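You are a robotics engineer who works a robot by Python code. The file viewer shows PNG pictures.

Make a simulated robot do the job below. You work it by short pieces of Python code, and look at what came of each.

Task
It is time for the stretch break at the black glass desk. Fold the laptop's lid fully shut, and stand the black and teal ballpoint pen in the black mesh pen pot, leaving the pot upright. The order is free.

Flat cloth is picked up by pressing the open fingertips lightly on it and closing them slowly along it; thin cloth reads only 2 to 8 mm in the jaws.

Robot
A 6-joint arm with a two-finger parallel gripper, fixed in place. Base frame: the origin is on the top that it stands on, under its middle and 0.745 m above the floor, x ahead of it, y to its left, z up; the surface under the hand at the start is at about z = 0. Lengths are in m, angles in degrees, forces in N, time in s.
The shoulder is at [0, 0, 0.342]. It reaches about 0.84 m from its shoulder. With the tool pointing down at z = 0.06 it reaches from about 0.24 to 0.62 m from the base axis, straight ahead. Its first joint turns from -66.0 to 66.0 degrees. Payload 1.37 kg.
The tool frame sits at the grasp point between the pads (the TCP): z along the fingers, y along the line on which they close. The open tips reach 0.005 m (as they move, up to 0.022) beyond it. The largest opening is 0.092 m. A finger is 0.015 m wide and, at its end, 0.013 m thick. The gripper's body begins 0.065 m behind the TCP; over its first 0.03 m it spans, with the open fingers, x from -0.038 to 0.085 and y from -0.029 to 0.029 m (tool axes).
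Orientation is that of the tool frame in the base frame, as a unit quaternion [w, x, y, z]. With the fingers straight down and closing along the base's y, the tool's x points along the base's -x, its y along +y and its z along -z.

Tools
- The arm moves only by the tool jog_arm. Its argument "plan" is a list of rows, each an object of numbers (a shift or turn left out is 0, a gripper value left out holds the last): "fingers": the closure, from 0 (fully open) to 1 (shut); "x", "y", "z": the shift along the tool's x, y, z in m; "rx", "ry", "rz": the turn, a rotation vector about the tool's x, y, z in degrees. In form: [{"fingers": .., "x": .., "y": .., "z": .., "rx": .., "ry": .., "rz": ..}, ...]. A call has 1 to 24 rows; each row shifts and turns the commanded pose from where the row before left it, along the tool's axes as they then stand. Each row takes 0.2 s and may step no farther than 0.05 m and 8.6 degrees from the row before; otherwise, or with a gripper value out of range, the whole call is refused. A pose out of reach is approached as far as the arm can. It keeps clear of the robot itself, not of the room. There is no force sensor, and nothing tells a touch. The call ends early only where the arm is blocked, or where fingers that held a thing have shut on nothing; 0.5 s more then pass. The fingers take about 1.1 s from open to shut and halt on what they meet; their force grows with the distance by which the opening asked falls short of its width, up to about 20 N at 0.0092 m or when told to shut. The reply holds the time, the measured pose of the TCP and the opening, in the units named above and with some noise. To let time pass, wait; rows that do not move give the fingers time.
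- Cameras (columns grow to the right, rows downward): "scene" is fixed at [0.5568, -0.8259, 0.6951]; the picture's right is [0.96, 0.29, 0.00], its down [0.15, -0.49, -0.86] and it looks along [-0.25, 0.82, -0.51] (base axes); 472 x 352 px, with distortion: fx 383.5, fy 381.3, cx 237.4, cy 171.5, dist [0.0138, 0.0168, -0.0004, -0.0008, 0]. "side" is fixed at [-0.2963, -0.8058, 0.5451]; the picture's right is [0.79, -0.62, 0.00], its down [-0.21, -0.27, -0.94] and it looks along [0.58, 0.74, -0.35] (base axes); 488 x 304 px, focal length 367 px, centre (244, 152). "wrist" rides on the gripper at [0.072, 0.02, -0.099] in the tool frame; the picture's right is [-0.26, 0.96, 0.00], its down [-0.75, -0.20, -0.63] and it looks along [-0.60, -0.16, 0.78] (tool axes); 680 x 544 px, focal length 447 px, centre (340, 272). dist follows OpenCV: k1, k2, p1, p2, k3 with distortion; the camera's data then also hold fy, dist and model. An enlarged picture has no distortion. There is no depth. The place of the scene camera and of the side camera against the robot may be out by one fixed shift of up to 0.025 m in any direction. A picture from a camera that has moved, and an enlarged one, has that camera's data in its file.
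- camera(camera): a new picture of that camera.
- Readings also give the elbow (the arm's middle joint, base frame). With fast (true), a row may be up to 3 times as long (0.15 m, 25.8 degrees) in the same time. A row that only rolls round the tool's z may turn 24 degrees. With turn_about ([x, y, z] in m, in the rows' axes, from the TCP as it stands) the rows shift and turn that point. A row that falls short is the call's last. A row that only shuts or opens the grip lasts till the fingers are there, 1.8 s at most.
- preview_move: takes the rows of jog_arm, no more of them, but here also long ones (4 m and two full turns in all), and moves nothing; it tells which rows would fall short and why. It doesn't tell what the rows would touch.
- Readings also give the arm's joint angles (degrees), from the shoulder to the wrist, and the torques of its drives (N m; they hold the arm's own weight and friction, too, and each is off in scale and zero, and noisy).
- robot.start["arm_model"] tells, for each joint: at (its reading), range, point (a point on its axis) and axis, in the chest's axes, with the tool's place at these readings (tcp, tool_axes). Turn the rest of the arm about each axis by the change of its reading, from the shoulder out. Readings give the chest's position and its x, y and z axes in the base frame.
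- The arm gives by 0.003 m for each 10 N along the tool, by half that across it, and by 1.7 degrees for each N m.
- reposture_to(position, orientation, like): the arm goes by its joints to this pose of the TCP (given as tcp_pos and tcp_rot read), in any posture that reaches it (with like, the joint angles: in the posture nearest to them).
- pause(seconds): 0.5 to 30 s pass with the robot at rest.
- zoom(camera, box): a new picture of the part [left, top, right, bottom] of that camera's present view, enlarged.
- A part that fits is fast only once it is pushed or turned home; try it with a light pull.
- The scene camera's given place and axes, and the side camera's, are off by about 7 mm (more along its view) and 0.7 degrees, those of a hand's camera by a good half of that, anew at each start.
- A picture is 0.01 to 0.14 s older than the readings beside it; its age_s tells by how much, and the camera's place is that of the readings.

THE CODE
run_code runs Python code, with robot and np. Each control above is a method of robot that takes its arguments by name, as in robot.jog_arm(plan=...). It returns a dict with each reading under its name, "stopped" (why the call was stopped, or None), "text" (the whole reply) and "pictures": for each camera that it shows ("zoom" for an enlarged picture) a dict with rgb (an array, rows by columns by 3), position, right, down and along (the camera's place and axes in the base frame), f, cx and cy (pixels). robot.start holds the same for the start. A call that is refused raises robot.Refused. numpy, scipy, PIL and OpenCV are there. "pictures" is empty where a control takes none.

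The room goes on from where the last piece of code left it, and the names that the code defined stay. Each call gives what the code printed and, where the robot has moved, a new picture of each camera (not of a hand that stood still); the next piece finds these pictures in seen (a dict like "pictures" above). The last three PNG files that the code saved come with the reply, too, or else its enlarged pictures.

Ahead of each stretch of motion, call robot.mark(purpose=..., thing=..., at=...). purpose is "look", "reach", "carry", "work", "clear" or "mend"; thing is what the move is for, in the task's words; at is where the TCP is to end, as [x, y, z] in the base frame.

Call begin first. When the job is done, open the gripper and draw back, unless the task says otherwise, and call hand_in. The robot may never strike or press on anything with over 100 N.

Request:
begin()

```text
The code runs in /workdir/runs/start0.
time: 0.0
tcp_pos: [0.3392, -0.2591, 0.4271]
tcp_rot: [-0.001, 0.0, 1.0, 0.001]
width: 0.092
joint angles: [37.5, 19.3, 0.0, 86.7, 0.0, 73.9, -37.5]
joint torques: [-0.01, -8.52, -0.04, -3.57, 0.04, 0.01, 0.04]
elbow: [0.117, -0.0909, 0.6714]
chest position: [-0.0001, 0.0002, 0.3426]
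chest axes: [[1.0, -0.0002, 0.0], [0.0002, 1.0, 0.0], [0.0, 0.0, 1.0]]
at 0 s; pictures: scene, wrist, side
```

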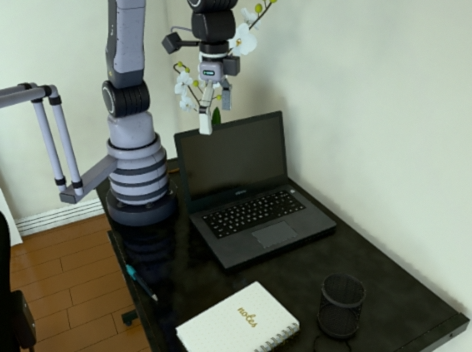

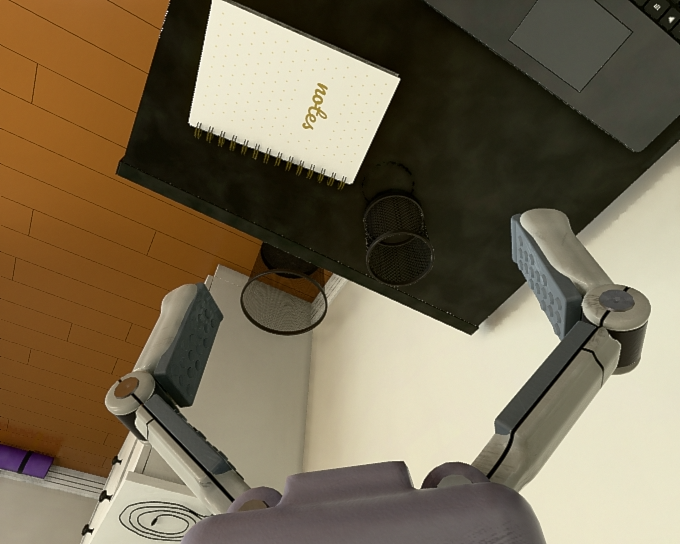

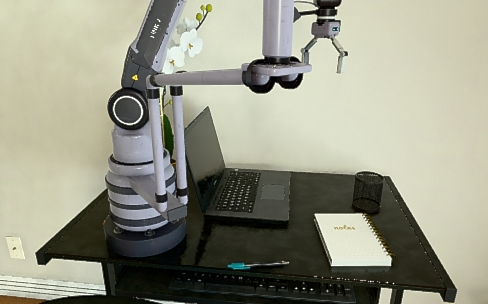

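```python
import json
print({k:v for k,v in robot.start.items() if k!='pictures'})
for k,p in robot.start['pictures'].items():
    print(k,{a:(b if a!='rgb' else b.shape) for a,b in p.items()})
from PIL import Image
z1=robot.zoom(camera='side',box=[200,230,320,300])
z2=robot.zoom(camera='scene',box=[100,240,200,315])
z3=robot.zoom(camera='scene',box=[160,95,350,285])
for z in (z1,z2,z3):
    p=z['pictures']['zoom'];print({a:(b if a!='rgb' else b.shape) for a,b in p.items()})
```

```text
{'stopped': None, 'text': 'time: 0.0\ntcp_pos: [0.3392, -0.2591, 0.4271]\ntcp_rot: [-0.001, 0.0, 1.0, 0.001]\nwidth: 0.092\njoint angles: [37.5, 19.3, 0.0, 86.7, 0.0, 73.9, -37.5]\njoint torques: [-0.01, -8.52, -0.04, -3.57, 0.04, 0.01, 0.04]\nelbow: [0.117, -0.0909, 0.6714]\nchest position: [-0.0001, 0.0002, 0.3426]\nchest axes: [[1.0, -0.0002, 0.0], [0.0002, 1.0, 0.0], [0.0, 0.0, 1.0]]', 'time': 0.0, 'tcp_pos': [0.3392, -0.2591, 0.4271], 'tcp_rot': [-0.001, 0.0, 1.0, 0.001], 'width': 0.092, 'joint angles': [37.5, 19.3, 0.0, 86.7, 0.0, 73.9, -37.5], 'joint torques': [-0.01, -8.52, -0.04, -3.57, 0.04, 0.01, 0.04], 'elbow': [0.117, -0.0909, 0.6714], 'chest position': [-0.0001, 0.0002, 0.3426], 'chest axes': [[1.0, -0.0002, 0.0], [0.0002, 1.0, 0.0], [0.0, 0.0, 1.0]], 'arm_model': {'at': [37.53, 19.35, 0.0, 86.69, 0.02, 73.92, -37.52], 'range': [[-64.0, 64.0], [-84.0, 118.0], [0.0, 0.0], [2.0, 147.0], [-164.0, 164.0], [-115.0, 115.0], [-172.0, 172.0]], 'point': [[0.0, 0.0, -0.122], [0.0, 0.0, 0.0], [0.0283, -0.0217, 0.1015], [0.117, -0.0898, 0.3281], [0.1923, -0.1477, 0.3325], [0.3383, -0.2598, 0.2796], [0.3383, -0.2598, 0.2116]], 'axis': [[0.0, 0.0, -1.0], [0.6091, 0.7931, 0.0], [0.0, 0.0, 0.0], [0.6091, 0.7931, 0.0], [0.7622, -0.5854, -0.2763], [0.6092, 0.793, 0.0003], [0.0008, -0.0002, -1.0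]], 'slides': [False, False, False, False, False, False, False], 'tcp': [0.3384, -0.2599, 0.0856], 'tool_axes': [[-1.0, 0.0002, -0.0008], [0.0002, 1.0, -0.0002], [0.0008, -0.0002, -1.0]]}}
scene {'position': array([ 0.5568, -0.8259,  0.6951]), 'right': array([0.9576, 0.2879, 0.    ]), 'down': array([ 0.1473, -0.4899, -0.8592]), 'along': array([-0.2474,  0.8228, -0.5116]), 'f': 383.5, 'cx': 237.4, 'cy': 171.5, 'fy': 381.3, 'dist': array([ 0.0138,  0.0168, -0.0004, -0.0008,  0.    ]), 'model': 'radial', 'age_s': 0.094, 'rgb': (352, 472, 3)}
wrist {'position': array([ 0.2661, -0.2405,  0.5261]), 'right': array([2.622e-01, 9.651e-01, 8.000e-04]), 'down': array([ 0.753 , -0.2051,  0.6254]), 'along': array([ 0.6037, -0.1632, -0.7804]), 'f': 447.3, 'cx': 340.0, 'cy': 272.0, 'age_s': 0.096, 'rgb': (544, 680, 3)}
side {'position': array([-0.2963, -0.8058,  0.5451]), 'right': array([ 0.7884, -0.6151,  0.    ]), 'down': array([-0.2127, -0.2726, -0.9383]), 'along': array([ 0.5772,  0.7398, -0.3458]), 'f': 366.6, 'cx': 244.0, 'cy': 152.0, 'age_s': 0.096, 'rgb': (304, 488, 3)}
{'position': array([-0.2963, -0.8058,  0.5451]), 'right': array([ 0.7884, -0.6151,  0.    ]), 'down': array([-0.2127, -0.2726, -0.9383]), 'along': array([ 0.5772,  0.7398, -0.3458]), 'f': 1490.8, 'cx': 178.9, 'cy': -307.5, 'age_s': 0.096, 'rgb': (304, 488, 3)}
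{'position': array([ 0.5568, -0.8259,  0.6951]), 'right': array([0.9576, 0.2879, 0.    ]), 'down': array([ 0.1473, -0.4899, -0.8592]), 'along': array([-0.2474,  0.8228, -0.5116]), 'f': 1786.8, 'cx': 641.7, 'cy': -320.3, 'age_s': 0.094, 'rgb': (351, 472, 3)}
{'position': array([ 0.5568, -0.8259,  0.6951]), 'right': array([0.9576, 0.2879, 0.    ]), 'down': array([ 0.1473, -0.4899, -0.8592]), 'along': array([-0.2474,  0.8228, -0.5116]), 'f': 704.8, 'cx': 203.5, 'cy': 141.2, 'age_s': 0.094, 'rgb': (351, 472, 3)}
at 0 s; pictures: 002_zoom.png, 003_zoom.png, 004_zoom.png
```

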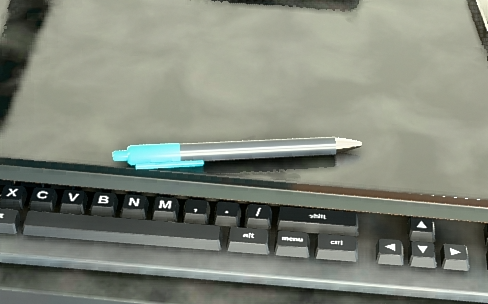

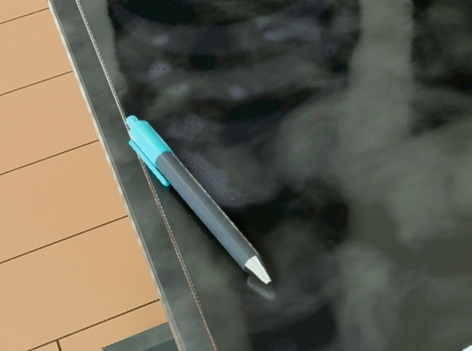

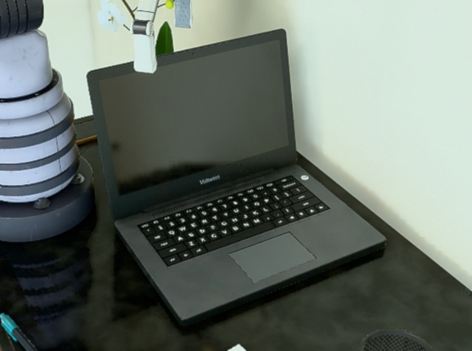

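```python
import cv2
from scipy.spatial.transform import Rotation as R
def ray(p,u,v):
    x=(u-p['cx'])/p['f']; y=(v-p['cy'])/p.get('fy',p['f'])
    if 'dist' in p and p['dist'] is not None:
        K=np.array([[p['f'],0,p['cx']],[0,p.get('fy',p['f']),p['cy']],[0,0,1]])
        x,y=cv2.undistortPoints(np.array([[[u,v]]],float),K,np.array(p['dist']))[0,0]
    d=p['along']+x*p['right']+y*p['down']
    return np.array(p['position'],float),d/np.linalg.norm(d)
def onz(p,u,v,z=0):
    o,d=ray(p,u,v); return o+d*(z-o[2])/d[2]
def tri(*obs):
    A=np.zeros((3,3));b=np.zeros(3);rs=[ray(*o) for o in obs]
    for o,d in rs:
        M=np.eye(3)-np.outer(d,d);A+=M;b+=M@o
    X=np.linalg.solve(A,b)
    return X,[np.linalg.norm(np.cross(X-o,d)) for o,d in rs]
def proj(p,X):
    d=np.array(X)-p['position'];z=d@p['along']
    return np.array([p['cx']+p['f']*(d@p['right'])/z,p['cy']+p.get('fy',p['f'])*(d@p['down'])/z])
def up(p,name,s=2,gamma=1.0,box=None):
    im=p['rgb']
    if box: im=im[box[1]:box[3],box[0]:box[2]]
    im=(255*(im/255.)**gamma).astype(np.uint8)
    Image.fromarray(im).resize((im.shape[1]*s,im.shape[0]*s),Image.LANCZOS).save(name)
np.set_printoptions(precision=4,suppress=True)
P0=robot.start['pictures']
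Z1,Z2,Z3=[z['pictures']['zoom'] for z in (z1,z2,z3)]
print('tip',tri((Z1,362,144),(Z2,270,283)),onz(Z1,362,144,.005),onz(Z2,270,283,.005))
print('cap',tri((Z1,112,156),(Z2,130,117)),onz(Z1,112,156,.005),onz(Z2,130,117,.005))
Z4=robot.zoom(camera='side',box=[160,95,320,235])['pictures']['zoom']
Z5=robot.zoom(camera='side',box=[330,160,410,225])['pictures']['zoom']
Z6=robot.zoom(camera='scene',box=[295,265,395,352])['pictures']['zoom']
up(Z4,'a.png');up(Z5,'b.png');up(Z6,'c.png')
```

```text
tip (array([ 0.2184, -0.3157,  0.0125]), [np.float64(0.001212599136605697), np.float64(0.0012125991366057833)]) [ 0.2263 -0.3071  0.005 ] [ 0.2152 -0.3116  0.005 ]
cap (array([ 0.0987, -0.2399,  0.0151]), [np.float64(0.0011441673894293746), np.float64(0.001144167389429506)]) [ 0.1067 -0.2275  0.005 ] [ 0.0926 -0.2328  0.005 ]
at 0 s; pictures: a.png, b.png, c.png
```

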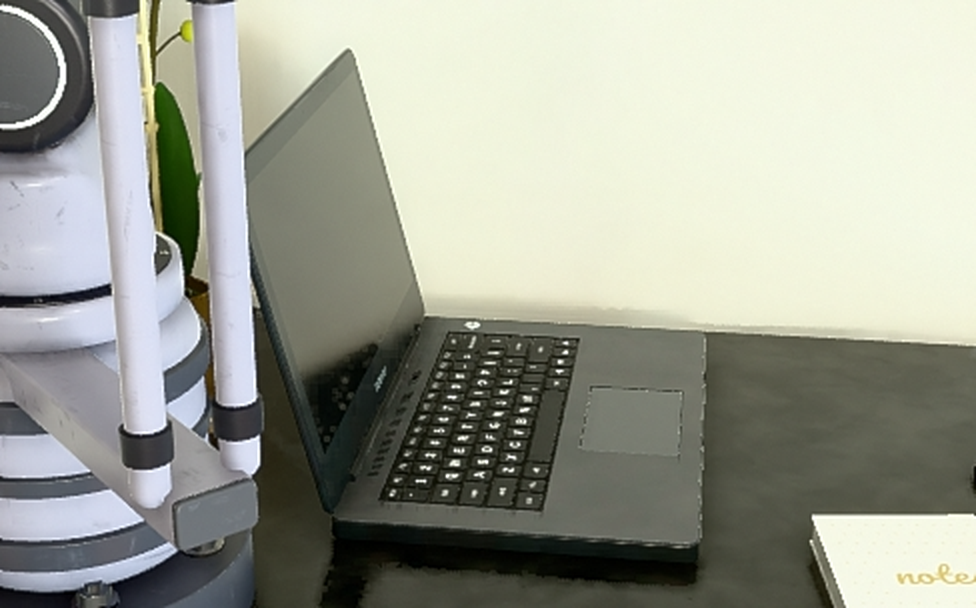

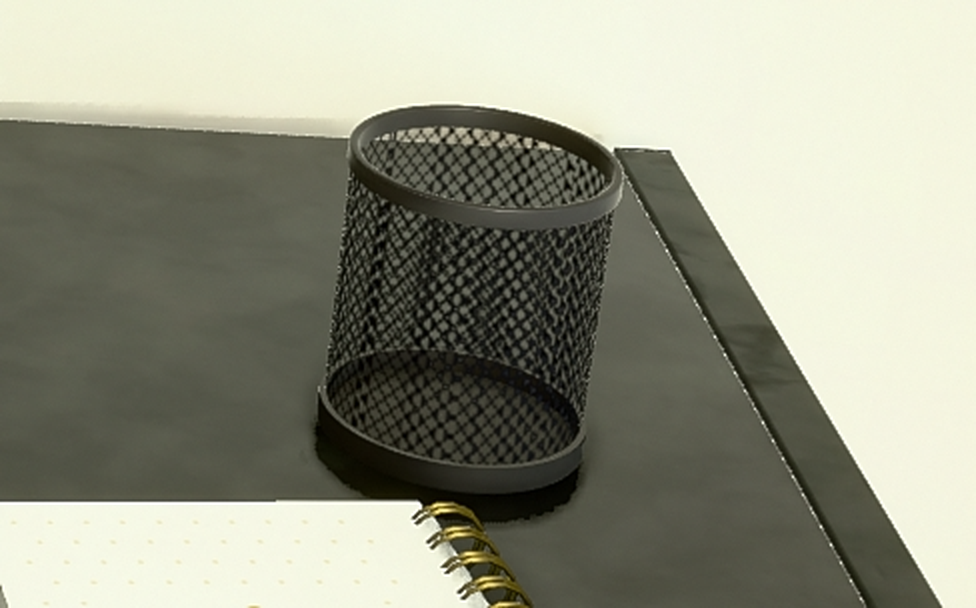

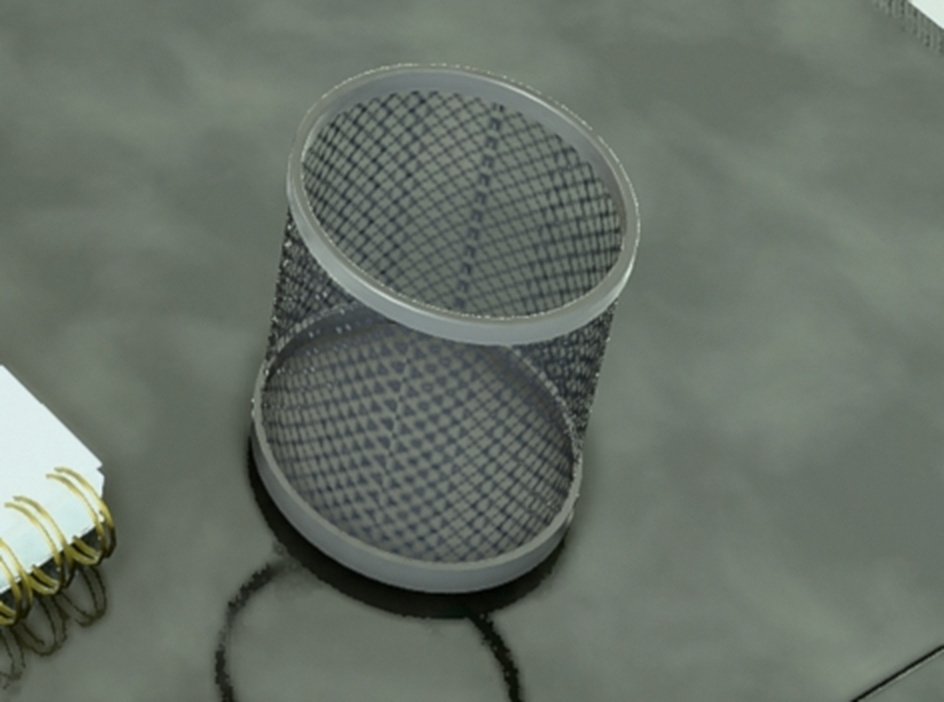

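```python
print('lid top right',tri((Z3,284,29),(Z4,349/2,48/2)))
print('base front right',tri((Z3,387,239),(Z4,706/2,332/2)))
print('base front left',tri((Z3,181,322),(Z4,699/2,546/2)))
print('base back left',tri((Z3,113,222),(Z4,333/2,516/2)))
print('base back right',tri((Z3,298,165),(Z4,425/2,316/2)))
print('pot top',tri((Z5,486/2,157/2),(Z6,464/2,192/2)))
print('pot bot',tri((Z5,452/2,408/2),(Z6,417/2,435/2)))
W1=robot.zoom(camera='wrist',box=[160,0,460,240])['pictures']['zoom']
W2=robot.zoom(camera='wrist',box=[480,0,680,160])['pictures']['zoom']
W3=robot.zoom(camera='wrist',box=[320,160,490,296])['pictures']['zoom']
```

```text
lid top right (array([0.3705, 0.2529, 0.2587]), [np.float64(0.003070937705312091), np.float64(0.00307093770531221)])
base front right (array([0.5808, 0.0503, 0.0256]), [np.float64(0.0027382170086930556), np.float64(0.0027382170086931324)])
base front left (array([ 0.3361, -0.1934,  0.0235]), [np.float64(0.0009513569624016022), np.float64(0.0009513569624016444)])
base back left (array([ 0.1704, -0.028 ,  0.0288]), [np.float64(0.0006701426108913208), np.float64(0.0006701426108913115)])
base back right (array([0.4159, 0.2186, 0.0254]), [np.float64(0.001167244389080552), np.float64(0.0011672443890804872)])
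pot top (array([ 0.6051, -0.2529,  0.1031]), [np.float64(0.0010750474632912138), np.float64(0.0010750474632911873)])
pot bot (array([ 0.6056, -0.2526,  0.0132]), [np.float64(0.00047022641437939063), np.float64(0.0004702264143793366)])
at 0 s; pictures: 008_zoom.png, 009_zoom.png, 010_zoom.png
```

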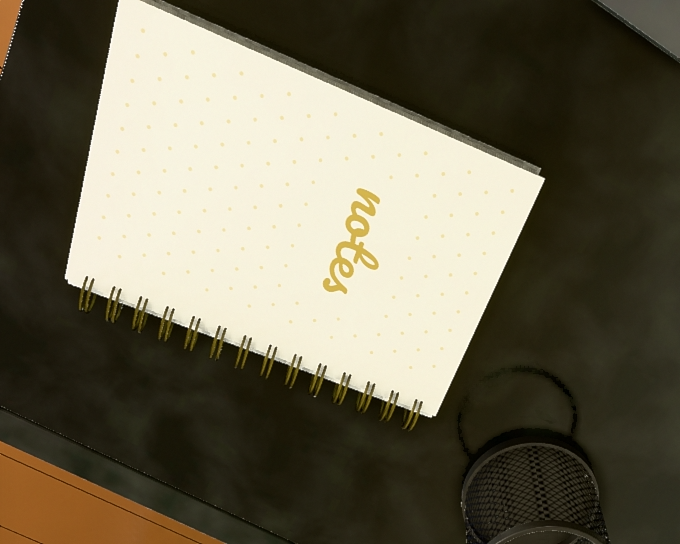

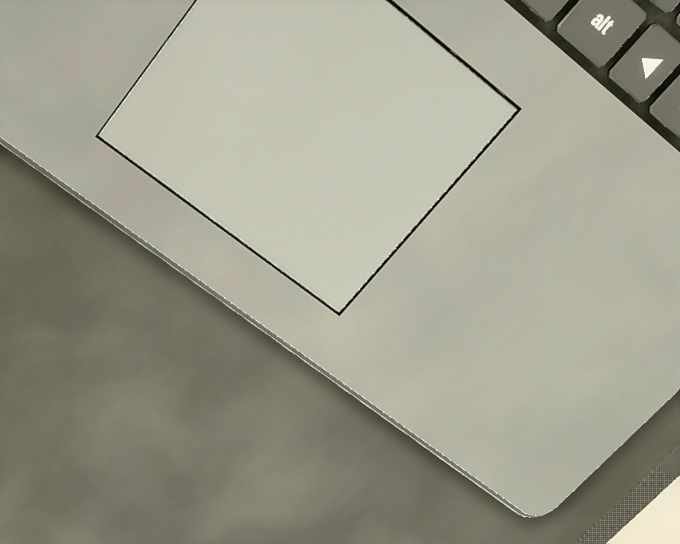

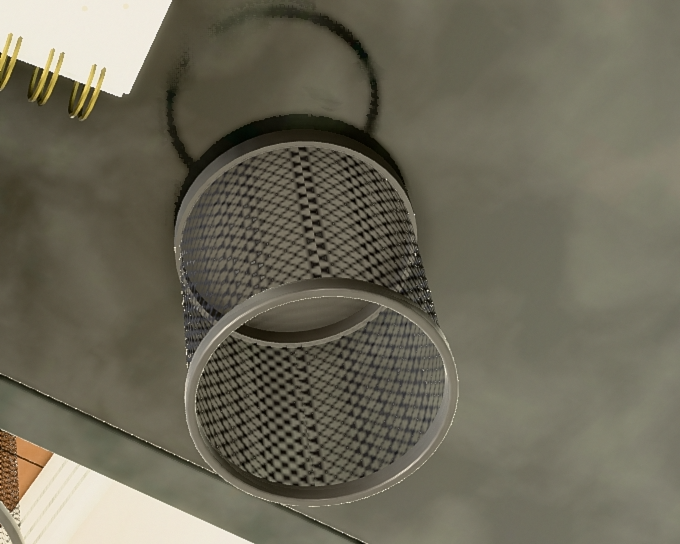

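```python
Z7=robot.zoom(camera='scene',box=[170,260,310,352])['pictures']['zoom']
Z8=robot.zoom(camera='side',box=[300,200,410,275])['pictures']['zoom']
Z9=robot.zoom(camera='side',box=[270,10,380,85])['pictures']['zoom']
Z10=robot.zoom(camera='scene',box=[160,55,270,140])['pictures']['zoom']
up(Z7,'a.png');up(Z8,'b.png')
a=Z9['rgb'];b=Z10['rgb']
im=np.zeros((352,960,3),np.uint8);im[:a.shape[0],:a.shape[1]]=a;im[:b.shape[0],488:488+b.shape[1]]=b
Image.fromarray(im).resize((1920,704),Image.LANCZOS).save('c.png')
```

```text
at 0 s; pictures: a.png, b.png, c.png
```

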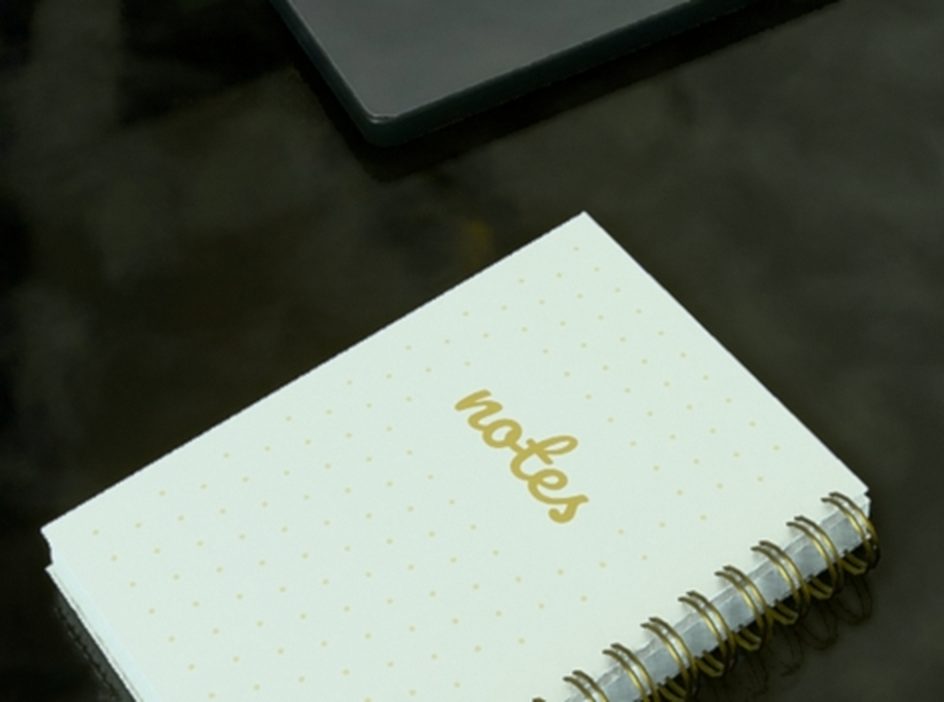

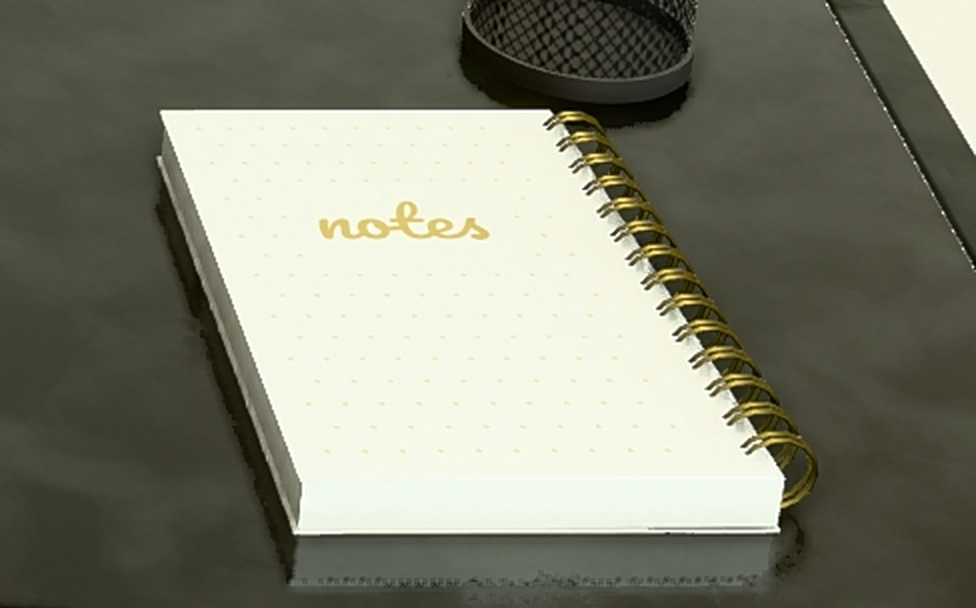

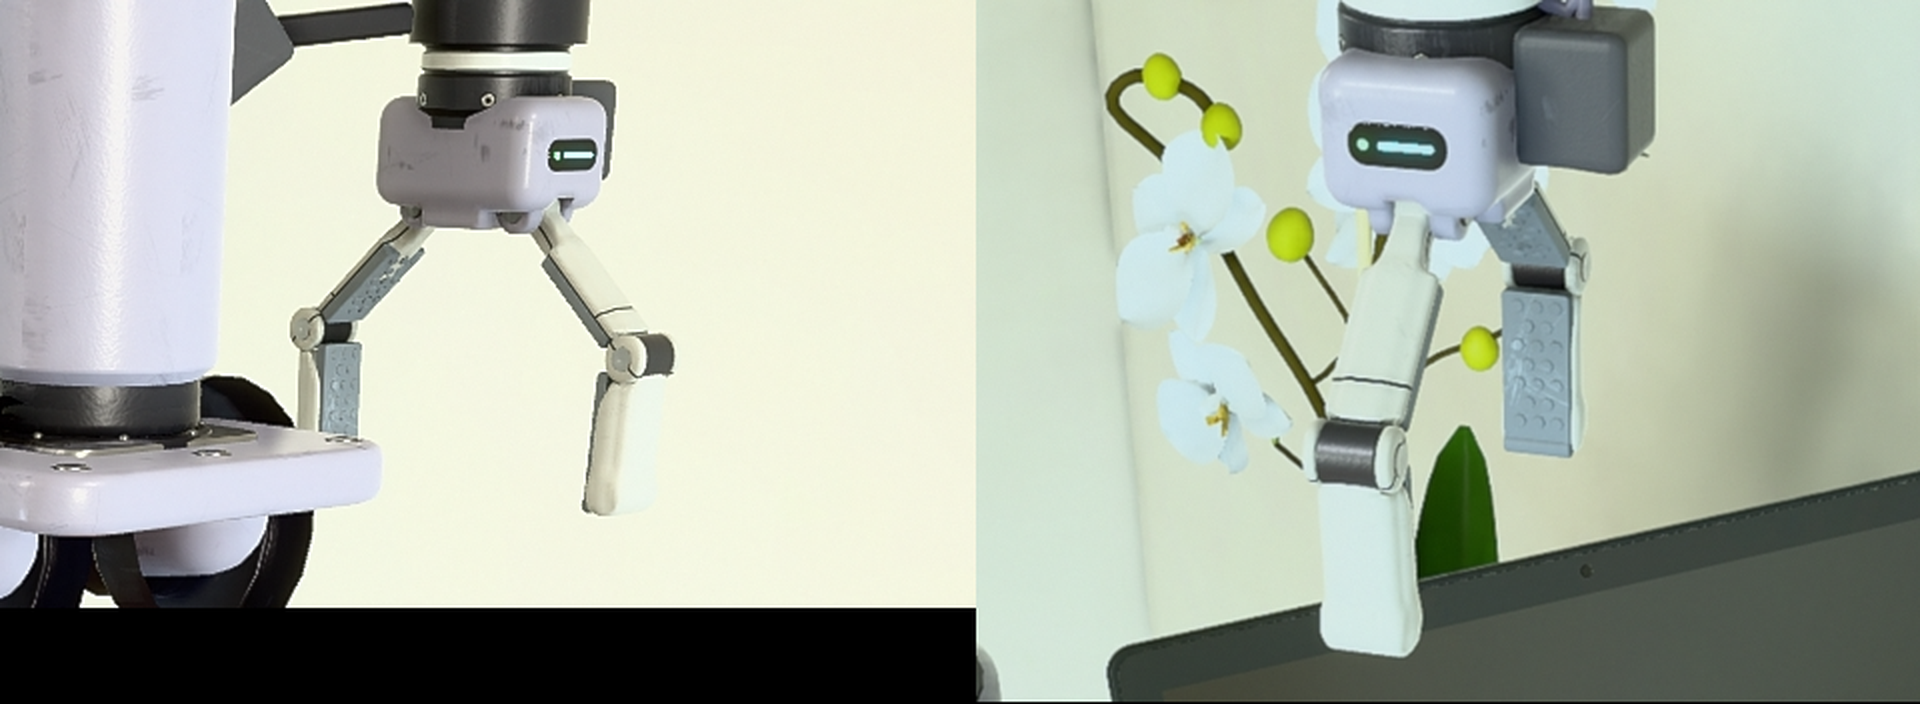

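```python
S=P0['scene'];D=P0['side'];W=P0['wrist']
print('nb corner A',tri((Z7,584/2,211/2),(Z8,160/2,111/2)), tri((Z7,584/2,211/2),(Z8,160/2,111/2),(W1,545,179)))
print('nb corner B',tri((Z7,868/2,488/2),(Z8,551/2,110/2)), tri((Z7,868/2,488/2),(Z8,551/2,110/2),(W1,436,416)))
print('nb corner C',tri((Z7,41/2,529/2),(Z8,301/2,480/2)), 'bottom',tri((Z7,46/2,570/2),(Z8,295/2,533/2)))
for z in (0.01,0.02,0.03):
    print(z,onz(W1,545,179,z),onz(W1,436,416,z),onz(W1,65,278,z))
for z in (0.005,0.01): print('pot bot',onz(W3,296,243,z))
for z in (0.09,0.095,0.1): print('pot top',onz(W3,321,397,z))
print('pad',tri((Z3,317,258),(Z4,681/2,456/2)),[onz(W2,339,314,z) for z in (.015,.02)])
print('pad',tri((Z3,254,283),(Z4,580/2,451/2)),[onz(W2,97,136,z) for z in (.015,.02)])
print('pad',tri((Z3,254,283),(Z4,681/2,456/2)),[onz(W2,97,136,z) for z in (.015,.02)])
print('pad',tri((Z3,317,258),(Z4,683/2,391/2)),[onz(W2,339,314,z) for z in (.015,.02)])
print('finger tip',tri((Z9,622/2,512/2),(Z10,(1368-976)/2,652/2)))
print('bracket',tri((S,68,197),(D,178,213)))
print('rodtop',tri((S,37,92),(D,153,80)),tri((S,52,90),(D,177,78)))
A=robot.zoom(camera='side',box=[80,0,350,260])['pictures']['zoom']
B=robot.zoom(camera='scene',box=[0,0,300,240])['pictures']['zoom']
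up(A,'a.png');up(B,'b.png')
```

```text
nb corner A (array([ 0.4184, -0.2119,  0.0259]), [np.float64(0.00043357829296497157), np.float64(0.00043357829296506307)]) (array([ 0.4171, -0.2132,  0.0266]), [np.float64(0.0016828162106929097), np.float64(8.981185009314213e-05), np.float64(0.001682327120037157)])
nb corner B (array([ 0.5283, -0.2935,  0.0244]), [np.float64(0.00041214947742659647), np.float64(0.000412149477426526)]) (array([ 0.5264, -0.2938,  0.0239]), [np.float64(0.0021374611389186663), np.float64(0.0014624717374127772), np.float64(0.00321558400676686)])
nb corner C (array([ 0.293 , -0.3779,  0.0253]), [np.float64(0.0012642044141540436), np.float64(0.0012642044141541534)]) bottom (array([ 0.2931, -0.3779,  0.0069]), [np.float64(0.001669551210484814), np.float64(0.0016695512104849025)])
0.01 [ 0.4205 -0.2131  0.01  ] [ 0.5299 -0.2953  0.01  ] [ 0.4036 -0.4602  0.01  ]
0.02 [ 0.4175 -0.2137  0.02  ] [ 0.5248 -0.2942  0.02  ] [ 0.4009 -0.4559  0.02  ]
0.03 [ 0.4146 -0.2142  0.03  ] [ 0.5197 -0.2932  0.03  ] [ 0.3983 -0.4517  0.03  ]
pot bot [ 0.6019 -0.2547  0.005 ]
pot bot [ 0.5987 -0.2546  0.01  ]
pot top [ 0.6035 -0.2555  0.09  ]
pot top [ 0.5997 -0.2553  0.095 ]
pot top [ 0.5958 -0.2551  0.1   ]
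pad (array([ 0.4856, -0.0077, -0.014 ]), [np.float64(0.023182655762054055), np.float64(0.023182655762054003)]) [array([ 0.4851, -0.0242,  0.015 ]), array([ 0.4829, -0.0263,  0.02  ])]
pad (array([ 0.3958, -0.0245, -0.0157]), [np.float64(0.01908899913519416), np.float64(0.019088999135194195)]) [array([ 0.4105, -0.0985,  0.015 ]), array([ 0.409 , -0.0999,  0.02  ])]
pad (array([ 0.411 , -0.0978,  0.0248]), [np.float64(0.0009337990895116365), np.float64(0.0009337990895115161)]) [array([ 0.4105, -0.0985,  0.015 ]), array([ 0.409 , -0.0999,  0.02  ])]
pad (array([ 0.4866, -0.0208,  0.0247]), [np.float64(0.0016986277989395736), np.float64(0.0016986277989394535)]) [array([ 0.4851, -0.0242,  0.015 ]), array([ 0.4829, -0.0263,  0.02  ])]
finger tip (array([ 0.3496, -0.3127,  0.4346]), [np.float64(0.0013991507453287018), np.float64(0.0013991507453286886)])
bracket (array([-0.0188, -0.2464,  0.1973]), [np.float64(0.0007536483316470267), np.float64(0.0007536483316470278)])
rodtop (array([-0.0379, -0.2307,  0.4429]), [np.float64(0.003993852348523527), np.float64(0.003993852348523678)]) (array([ 0.0031, -0.2348,  0.4475]), [np.float64(0.000830477491433315), np.float64(0.0008304774914333502)])
at 0 s; pictures: a.png, b.png
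```

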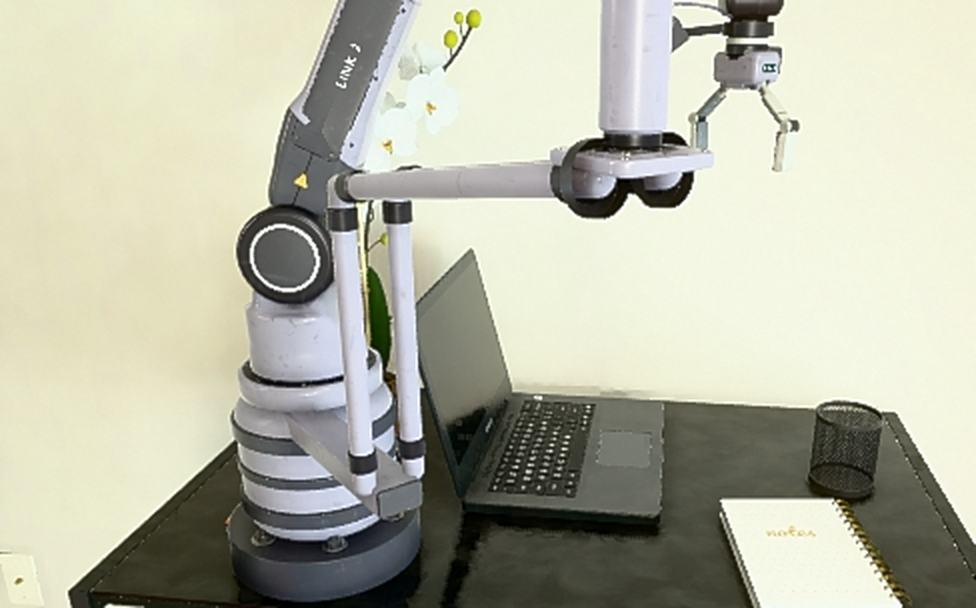

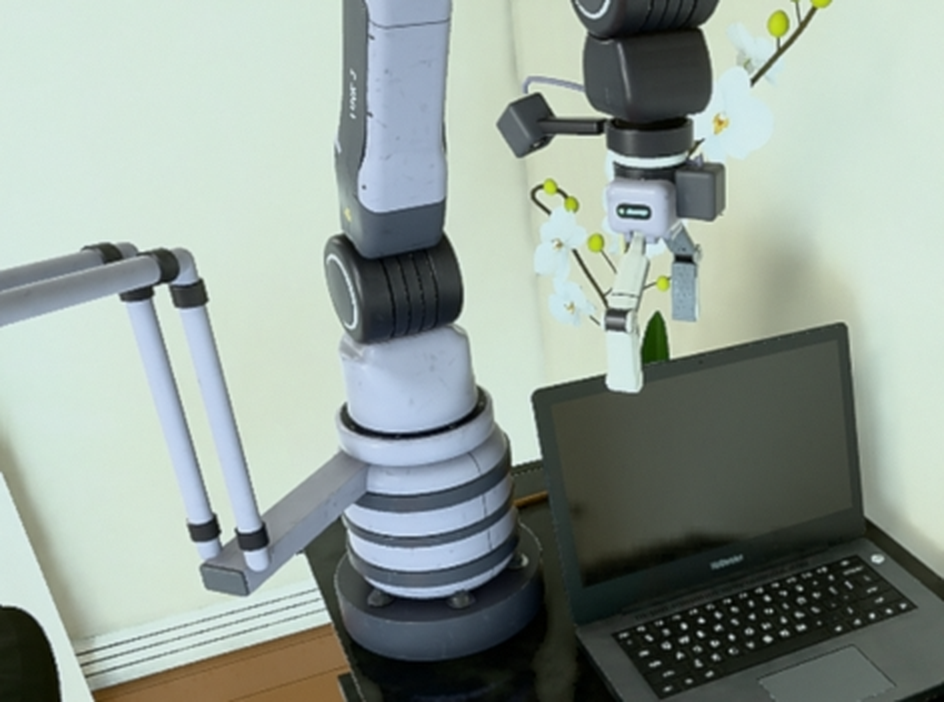

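```python
A=robot.zoom(camera='side',box=[130,0,260,110])['pictures']['zoom']
B=robot.zoom(camera='scene',box=[150,0,310,130])['pictures']['zoom']
up(A,'a.png');up(B,'b.png')
C=robot.zoom(camera='side',box=[170,180,250,230])['pictures']['zoom']
up(C,'c.png')
```

```text
at 0 s; pictures: a.png, b.png, c.png
```

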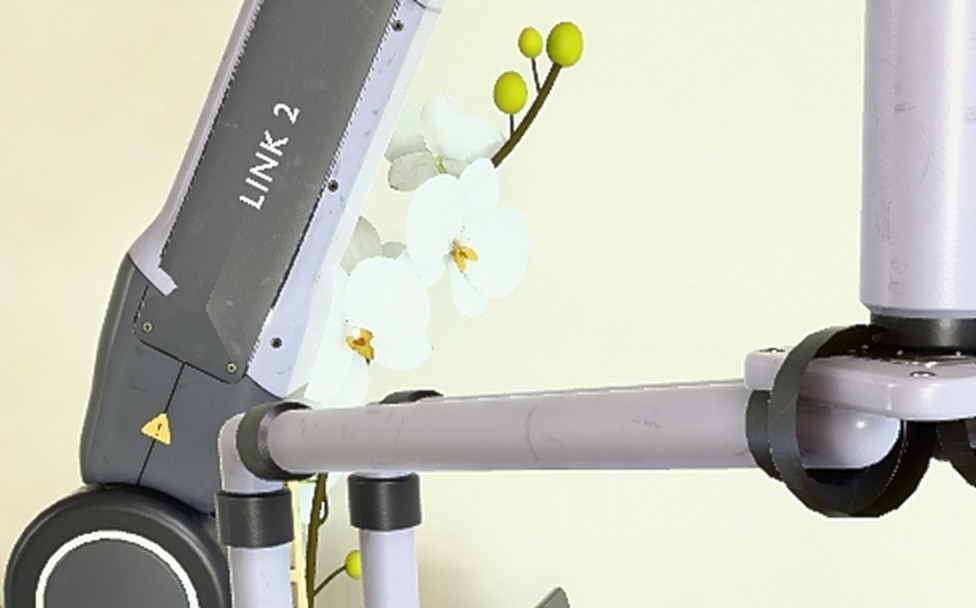

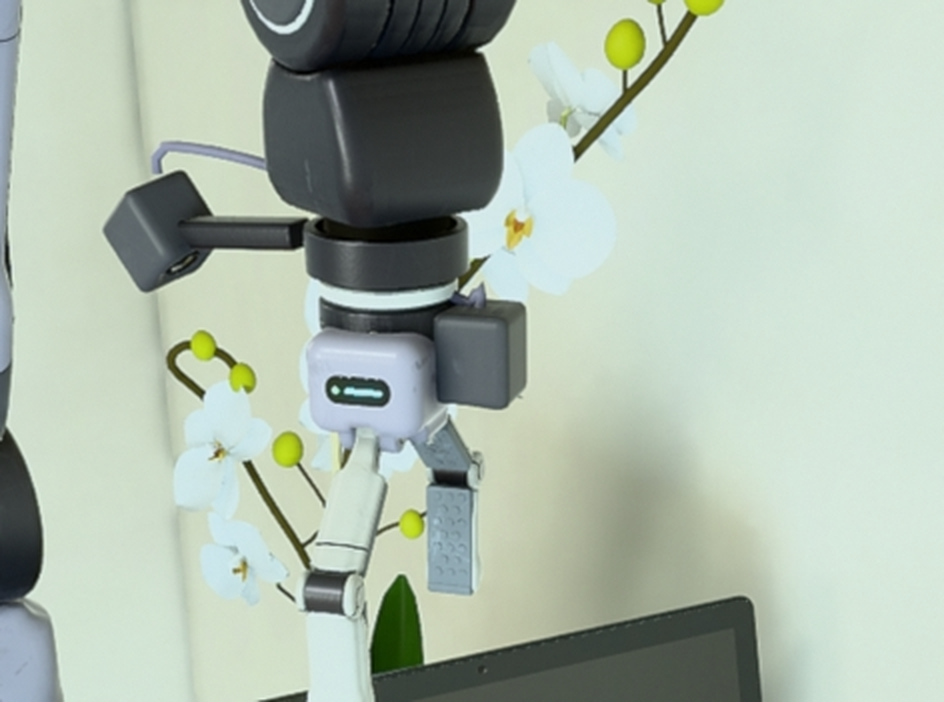

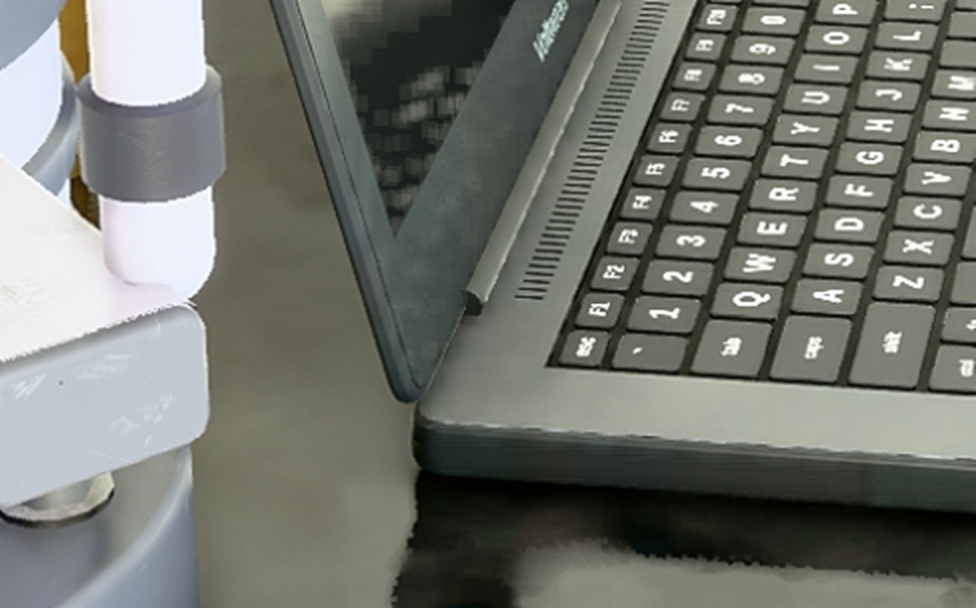

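```python
def t2(a,b): 
    X,e=tri((A,a[0]/2,a[1]/2),(B,b[0]/2,b[1]/2));return X,round(e[0],4)
print('bud',t2((510,93),(624,44)))
print('bud tip',t2((565,44),(705,-8)))
print('flower',t2((463,256),(517,230)))
print('flower2',t2((441,168),(566,118)))
print('low bud',t2((354,565),(412,524)))
print('leaf tip',tri((Z4,160/2,83/2),(B,402/2,575/2)))
print('cam corner',tri((Z9,233/2,103/2),(B,148/2,292/2)))
print('cam bracket',tri((Z9,290/2,32/2),(B,185/2,232/2)))
print('box corner',tri((Z9,614/2,84/2),(B,503/2,315/2)))
U=np.array([.7071,.7071,0]);F=np.array([.7071,-.7071,0])
# lid top-left on plane u=0.1
o,d=ray(Z3,86,71);print('lid TL',o+d*(0.1007-o@U)/(d@U))
o,d=ray(B,483/2,668/2);print('webcam',o+d*(0.274-o@U)/(d@U))
for px in [(298,152),(470,288)]: 
    X=onz(Z3,*px,0.007);print('desk edge',X,X@U)
for px in [(220,450),(240,570),(203,345),(287,450)]:
    o,d=ray(B,px[0]/2,px[1]/2);print([o+d*(y-o[1])/d[1] for y in (0.15,0.2,0.25)])
```

```text
bud (array([0.308 , 0.1863, 0.5501]), np.float64(0.0048))
bud tip (array([0.345 , 0.1879, 0.5742]), np.float64(0.0041))
flower (array([0.2621, 0.1647, 0.4684]), np.float64(0.0038))
flower2 (array([0.2749, 0.2062, 0.5124]), np.float64(0.0051))
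low bud (array([0.1968, 0.1848, 0.3073]), np.float64(0.0026))
leaf tip (array([0.1829, 0.2049, 0.2689]), [np.float64(0.0027167281689223317), np.float64(0.002716728168922328)])
cam corner (array([ 0.2671, -0.2459,  0.5365]), [np.float64(0.0025179394909152614), np.float64(0.002517939490915207)])
cam bracket (array([ 0.2826, -0.249 ,  0.5545]), [np.float64(0.0038476061803364133), np.float64(0.003847606180336328)])
box corner (array([ 0.387 , -0.2683,  0.5421]), [np.float64(0.004192485887552804), np.float64(0.004192485887552523)])
lid TL [0.125  0.0174 0.2589]
webcam [0.2519 0.1356 0.2532]
desk edge [0.4037 0.2938 0.007 ] 0.49319209132823083
desk edge [0.7017 0.0008 0.007 ] 0.496680566341575
[array([0.1028, 0.15  , 0.3529]), array([0.0795, 0.2   , 0.3354]), array([0.0563, 0.25  , 0.3179])]
[array([0.1094, 0.15  , 0.2869]), array([0.0865, 0.2   , 0.2659]), array([0.0635, 0.25  , 0.245 ])]
[array([0.0976, 0.15  , 0.4077]), array([0.0741, 0.2   , 0.393 ]), array([0.0505, 0.25  , 0.3783])]
[array([0.141 , 0.15  , 0.3565]), array([0.1197, 0.2   , 0.3391]), array([0.0984, 0.25  , 0.3218])]
at 0 s; pictures: none, as the robot has not moved
```

```python
from scipy.spatial.transform import Slerp
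Zv=np.array([0,0,1.])
U=U/np.linalg.norm(U);F=F/np.linalg.norm(F)
def q2R(q): return R.from_quat([q[1],q[2],q[3],q[0]])
def R2q(r): q=r.as_quat();return [q[3],q[0],q[1],q[2]]
def frame(x,z):
    z=np.array(z,float);z/=np.linalg.norm(z);x=np.array(x,float);x=x-z*(x@z);x/=np.linalg.norm(x)
    return R.from_matrix(np.c_[x,np.cross(z,x),z])
cmd=[np.array([0.3388,-0.2595,0.4276]),frame([-1,0,0],[0,0,-1]),0.0]
def rows_of(poses,start=None):
    p,r,g=start or cmd;out=[]
    for P,Rr,G in poses:
        d=r.inv().apply(P-p);w=(r.inv()*Rr).as_rotvec(degrees=True)
        out.append(dict(x=float(d[0]),y=float(d[1]),z=float(d[2]),rx=float(w[0]),ry=float(w[1]),rz=float(w[2]),fingers=float(G)))
        p,r=P,Rr
    return out
def stats(rows):
    return len(rows),max(np.linalg.norm([r['x'],r['y'],r['z']]) for r in rows),max(np.linalg.norm([r['rx'],r['ry'],r['rz']]) for r in rows)
def ease(n,k=2):
    v=np.array([min(1,(i+1)/(k+1),(n-i)/(k+1)) for i in range(n)]);return np.cumsum(v)/v.sum()
def bez(pts,s):
    ts=np.linspace(0,1,400);Q=np.array(pts,float)[:,None,:].repeat(400,1)
    while len(Q)>1: Q=Q[:-1]*(1-ts)[None,:,None]+Q[1:]*ts[None,:,None]
    Q=Q[0];L=np.r_[0,np.cumsum(np.linalg.norm(np.diff(Q,axis=0),axis=1))]
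    if L[-1]<1e-9: return Q[:1].repeat(len(s),0)
    return np.c_[[np.interp(np.array(s)*L[-1],L,Q[:,i]) for i in range(3)]].T
def seg(a,b,n,via=(),k=2):
    s=np.clip(ease(n,k),0,1);Ps=bez([a[0],*via,b[0]],s);sl=Slerp([0,1],R.concatenate([a[1],b[1]]))
    return [[Ps[i],sl(s[i]),a[2]+(b[2]-a[2])*s[i]] for i in range(n)]
def go(poses):
    global cmd,last
    last=robot.jog_arm(plan=rows_of(poses));cmd=list(poses[-1])
    print(last['text']);print('stopped',last['stopped'],'err',np.array(last['tcp_pos'])-cmd[0],(cmd[1].inv()*q2R(last['tcp_rot'])).as_rotvec(degrees=True))
    return last
def prev(poses,start=None):
    print(robot.preview_move(plan=rows_of(poses,start))['text'])
def lapR(a):
    a=np.radians(a);return frame(-U,np.sin(a)*F-np.cos(a)*Zv)
TIP=np.array([0,0.046,0.005])
def lap(f,z,a,u=0.195):
    r=lapR(a);return [u*U+f*F+z*Zv-r.apply(TIP),r,0.0]
above=lap(0.062,0.30,-16)
hook=lap(0.058,0.228,-16)
HF,HZ=0.14,0.021
def arc(th,a,rad=0.215):
    t=np.radians(th);return lap(HF+rad*np.cos(t),HZ+rad*np.sin(t),a)
print(above[0],hook[0],hook[0]-hook[1].apply([0,0,.194]))
prev([above,hook,arc(90,-10),arc(60,0),arc(30,8),arc(1,15)])
path=seg(cmd,above,12,via=[above[0]+0.08*F+0.06*Zv]);print(stats(rows_of(path)));prev(path)
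```

```text
[0.214  0.0618 0.2921] [0.2111 0.0646 0.2201] [0.249  0.0268 0.4066]
every row is in reach
(12, np.float64(0.03743388181445), np.float64(4.762023320011841))
every row is in reach
at 0 s; pictures: scene, wrist, side
```

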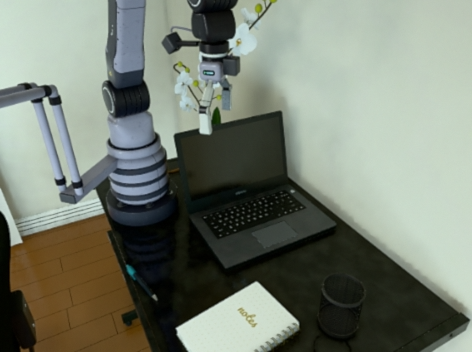

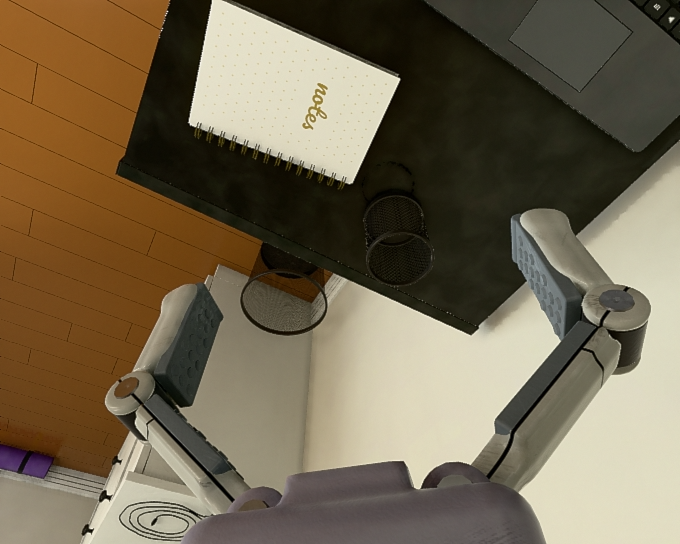

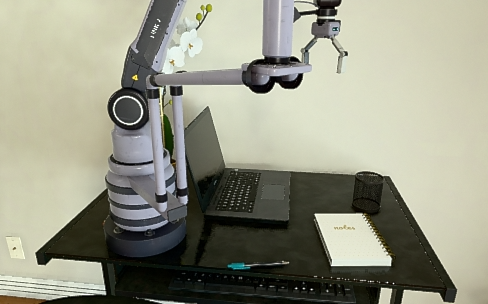

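```python
above=lap(0.066,0.29,-16)
path=seg(cmd,above,12,via=[above[0]+0.06*F+0.07*Zv])
robot.mark(purpose='reach',thing="laptop's lid",at=hook[0].tolist())
go(path);
```

```text
time: 2.8
tcp_pos: [0.2175, 0.0574, 0.2817]
tcp_rot: [-0.052, -0.381, 0.914, 0.129]
width: 0.092
joint angles: [-4.7, 8.3, 0.0, 140.1, 17.7, 43.5, -54.7]
joint torques: [0.24, -5.13, -0.31, -2.51, 0.21, 0.24, 0.01]
elbow: [0.0803, 0.0063, 0.6943]
joints allow a turn about the tool's z of: [220.0, -110.0]
chest position: [-0.0001, 0.0002, 0.3426]
chest axes: [[1.0, 0.0, 0.0], [0.0, 1.0, 0.0], [0.0, 0.0, 1.0]]
stopped None err [ 0.0007 -0.0016 -0.0004] [ 0.0099 -0.1148 -0.2737]
at 3 s; pictures: scene, wrist, side
```

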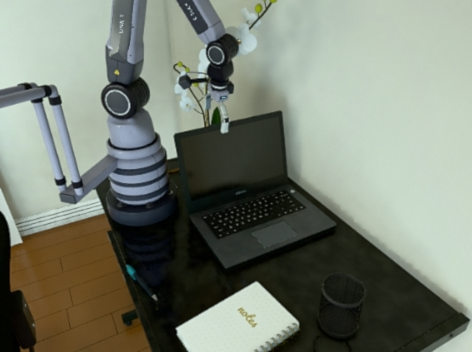

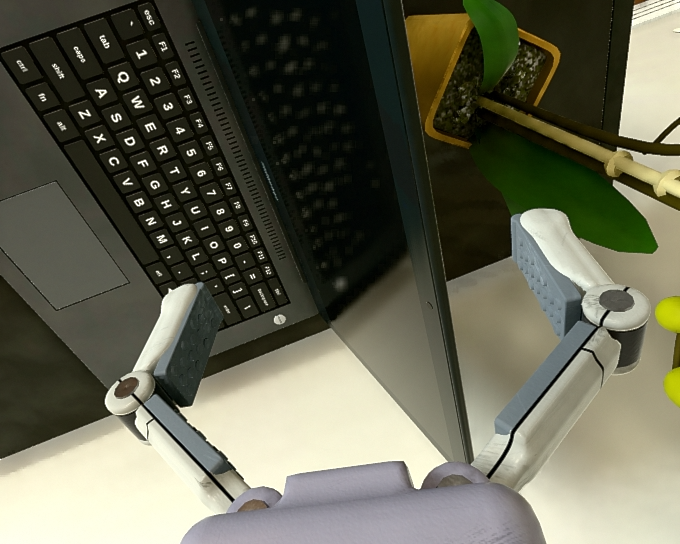

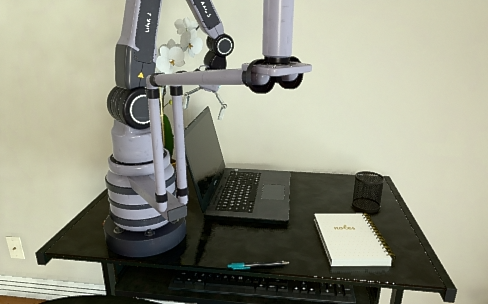

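```python
Wa=seen['wrist']
def uf(X): return np.array([X@U,X@F,X[2]])
for px in [(401,5),(430,180),(470,440)]: print('lid back edge',uf(onz(Wa,*px,0.251)))
for px in [(386,5),(420,190),(464,440)]: print('lid front edge',uf(onz(Wa,*px,0.252)))
print('webcam',uf(onz(Wa,431,305,0.246)),uf(np.array([0.2519,0.1356,0.2532])))
print('pad corner',tri((Wa,129,282),(W2,520,109)),tri((Wa,64,310),(W2,339,314)))
print('hinge',uf(onz(Wa,329,327,0.019)),uf(onz(Wa,205,35,0.019)))
tp=np.array(last['tcp_pos']);tr=q2R(last['tcp_rot'])
for s in (1,-1):
  for x in (.0075,-.0075): print(proj(Wa,tp+tr.apply([x,s*.046,.005])))
print(proj(Wa,hook[0]+hook[1].apply(TIP)))
print('base side', [uf((lambda o,d:o+d*(0.1007-o@U)/(d@U))(*ray(C,a/2,b/2))) for a,b in [(418,415),(418,468),(900,461),(900,510),(400,398),(270,0),(297,0)]])
up(Wa,'a.png',gamma=0.6)
```

```text
lid back edge [0.1459 0.0729 0.251 ]
lid back edge [0.1999 0.0724 0.251 ]
lid back edge [0.3689 0.0725 0.251 ]
lid front edge [0.1445 0.0774 0.252 ]
lid front edge [0.2015 0.0768 0.252 ]
lid front edge [0.3644 0.0764 0.252 ]
webcam [0.2612 0.0787 0.246 ] [0.274  0.0822 0.2532]
pad corner (array([ 0.4433,  0.0361, -0.0084]), [np.float64(0.0009913952087267706), np.float64(0.000991395208726586)]) (array([ 0.4996, -0.0099, -0.0185]), [np.float64(0.00023562445422578666), np.float64(0.00023562445422586377)])
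hinge [0.4646 0.1255 0.019 ] [0.1628 0.13   0.019 ]
[503.8445 185.75  ]
[506.0967 232.8384]
[179.3862 260.5522]
[202.4751 297.6776]
[437.1501 132.0257]
base side [array([0.1007, 0.1398, 0.0285]), array([0.1007, 0.1393, 0.0145]), array([0.1007, 0.2513, 0.0244]), array([0.1007, 0.2513, 0.0117]), array([0.1007, 0.1357, 0.0326]), array([0.1007, 0.1102, 0.1313]), array([0.1007, 0.1163, 0.1316])]
at 3 s; pictures: a.png
```

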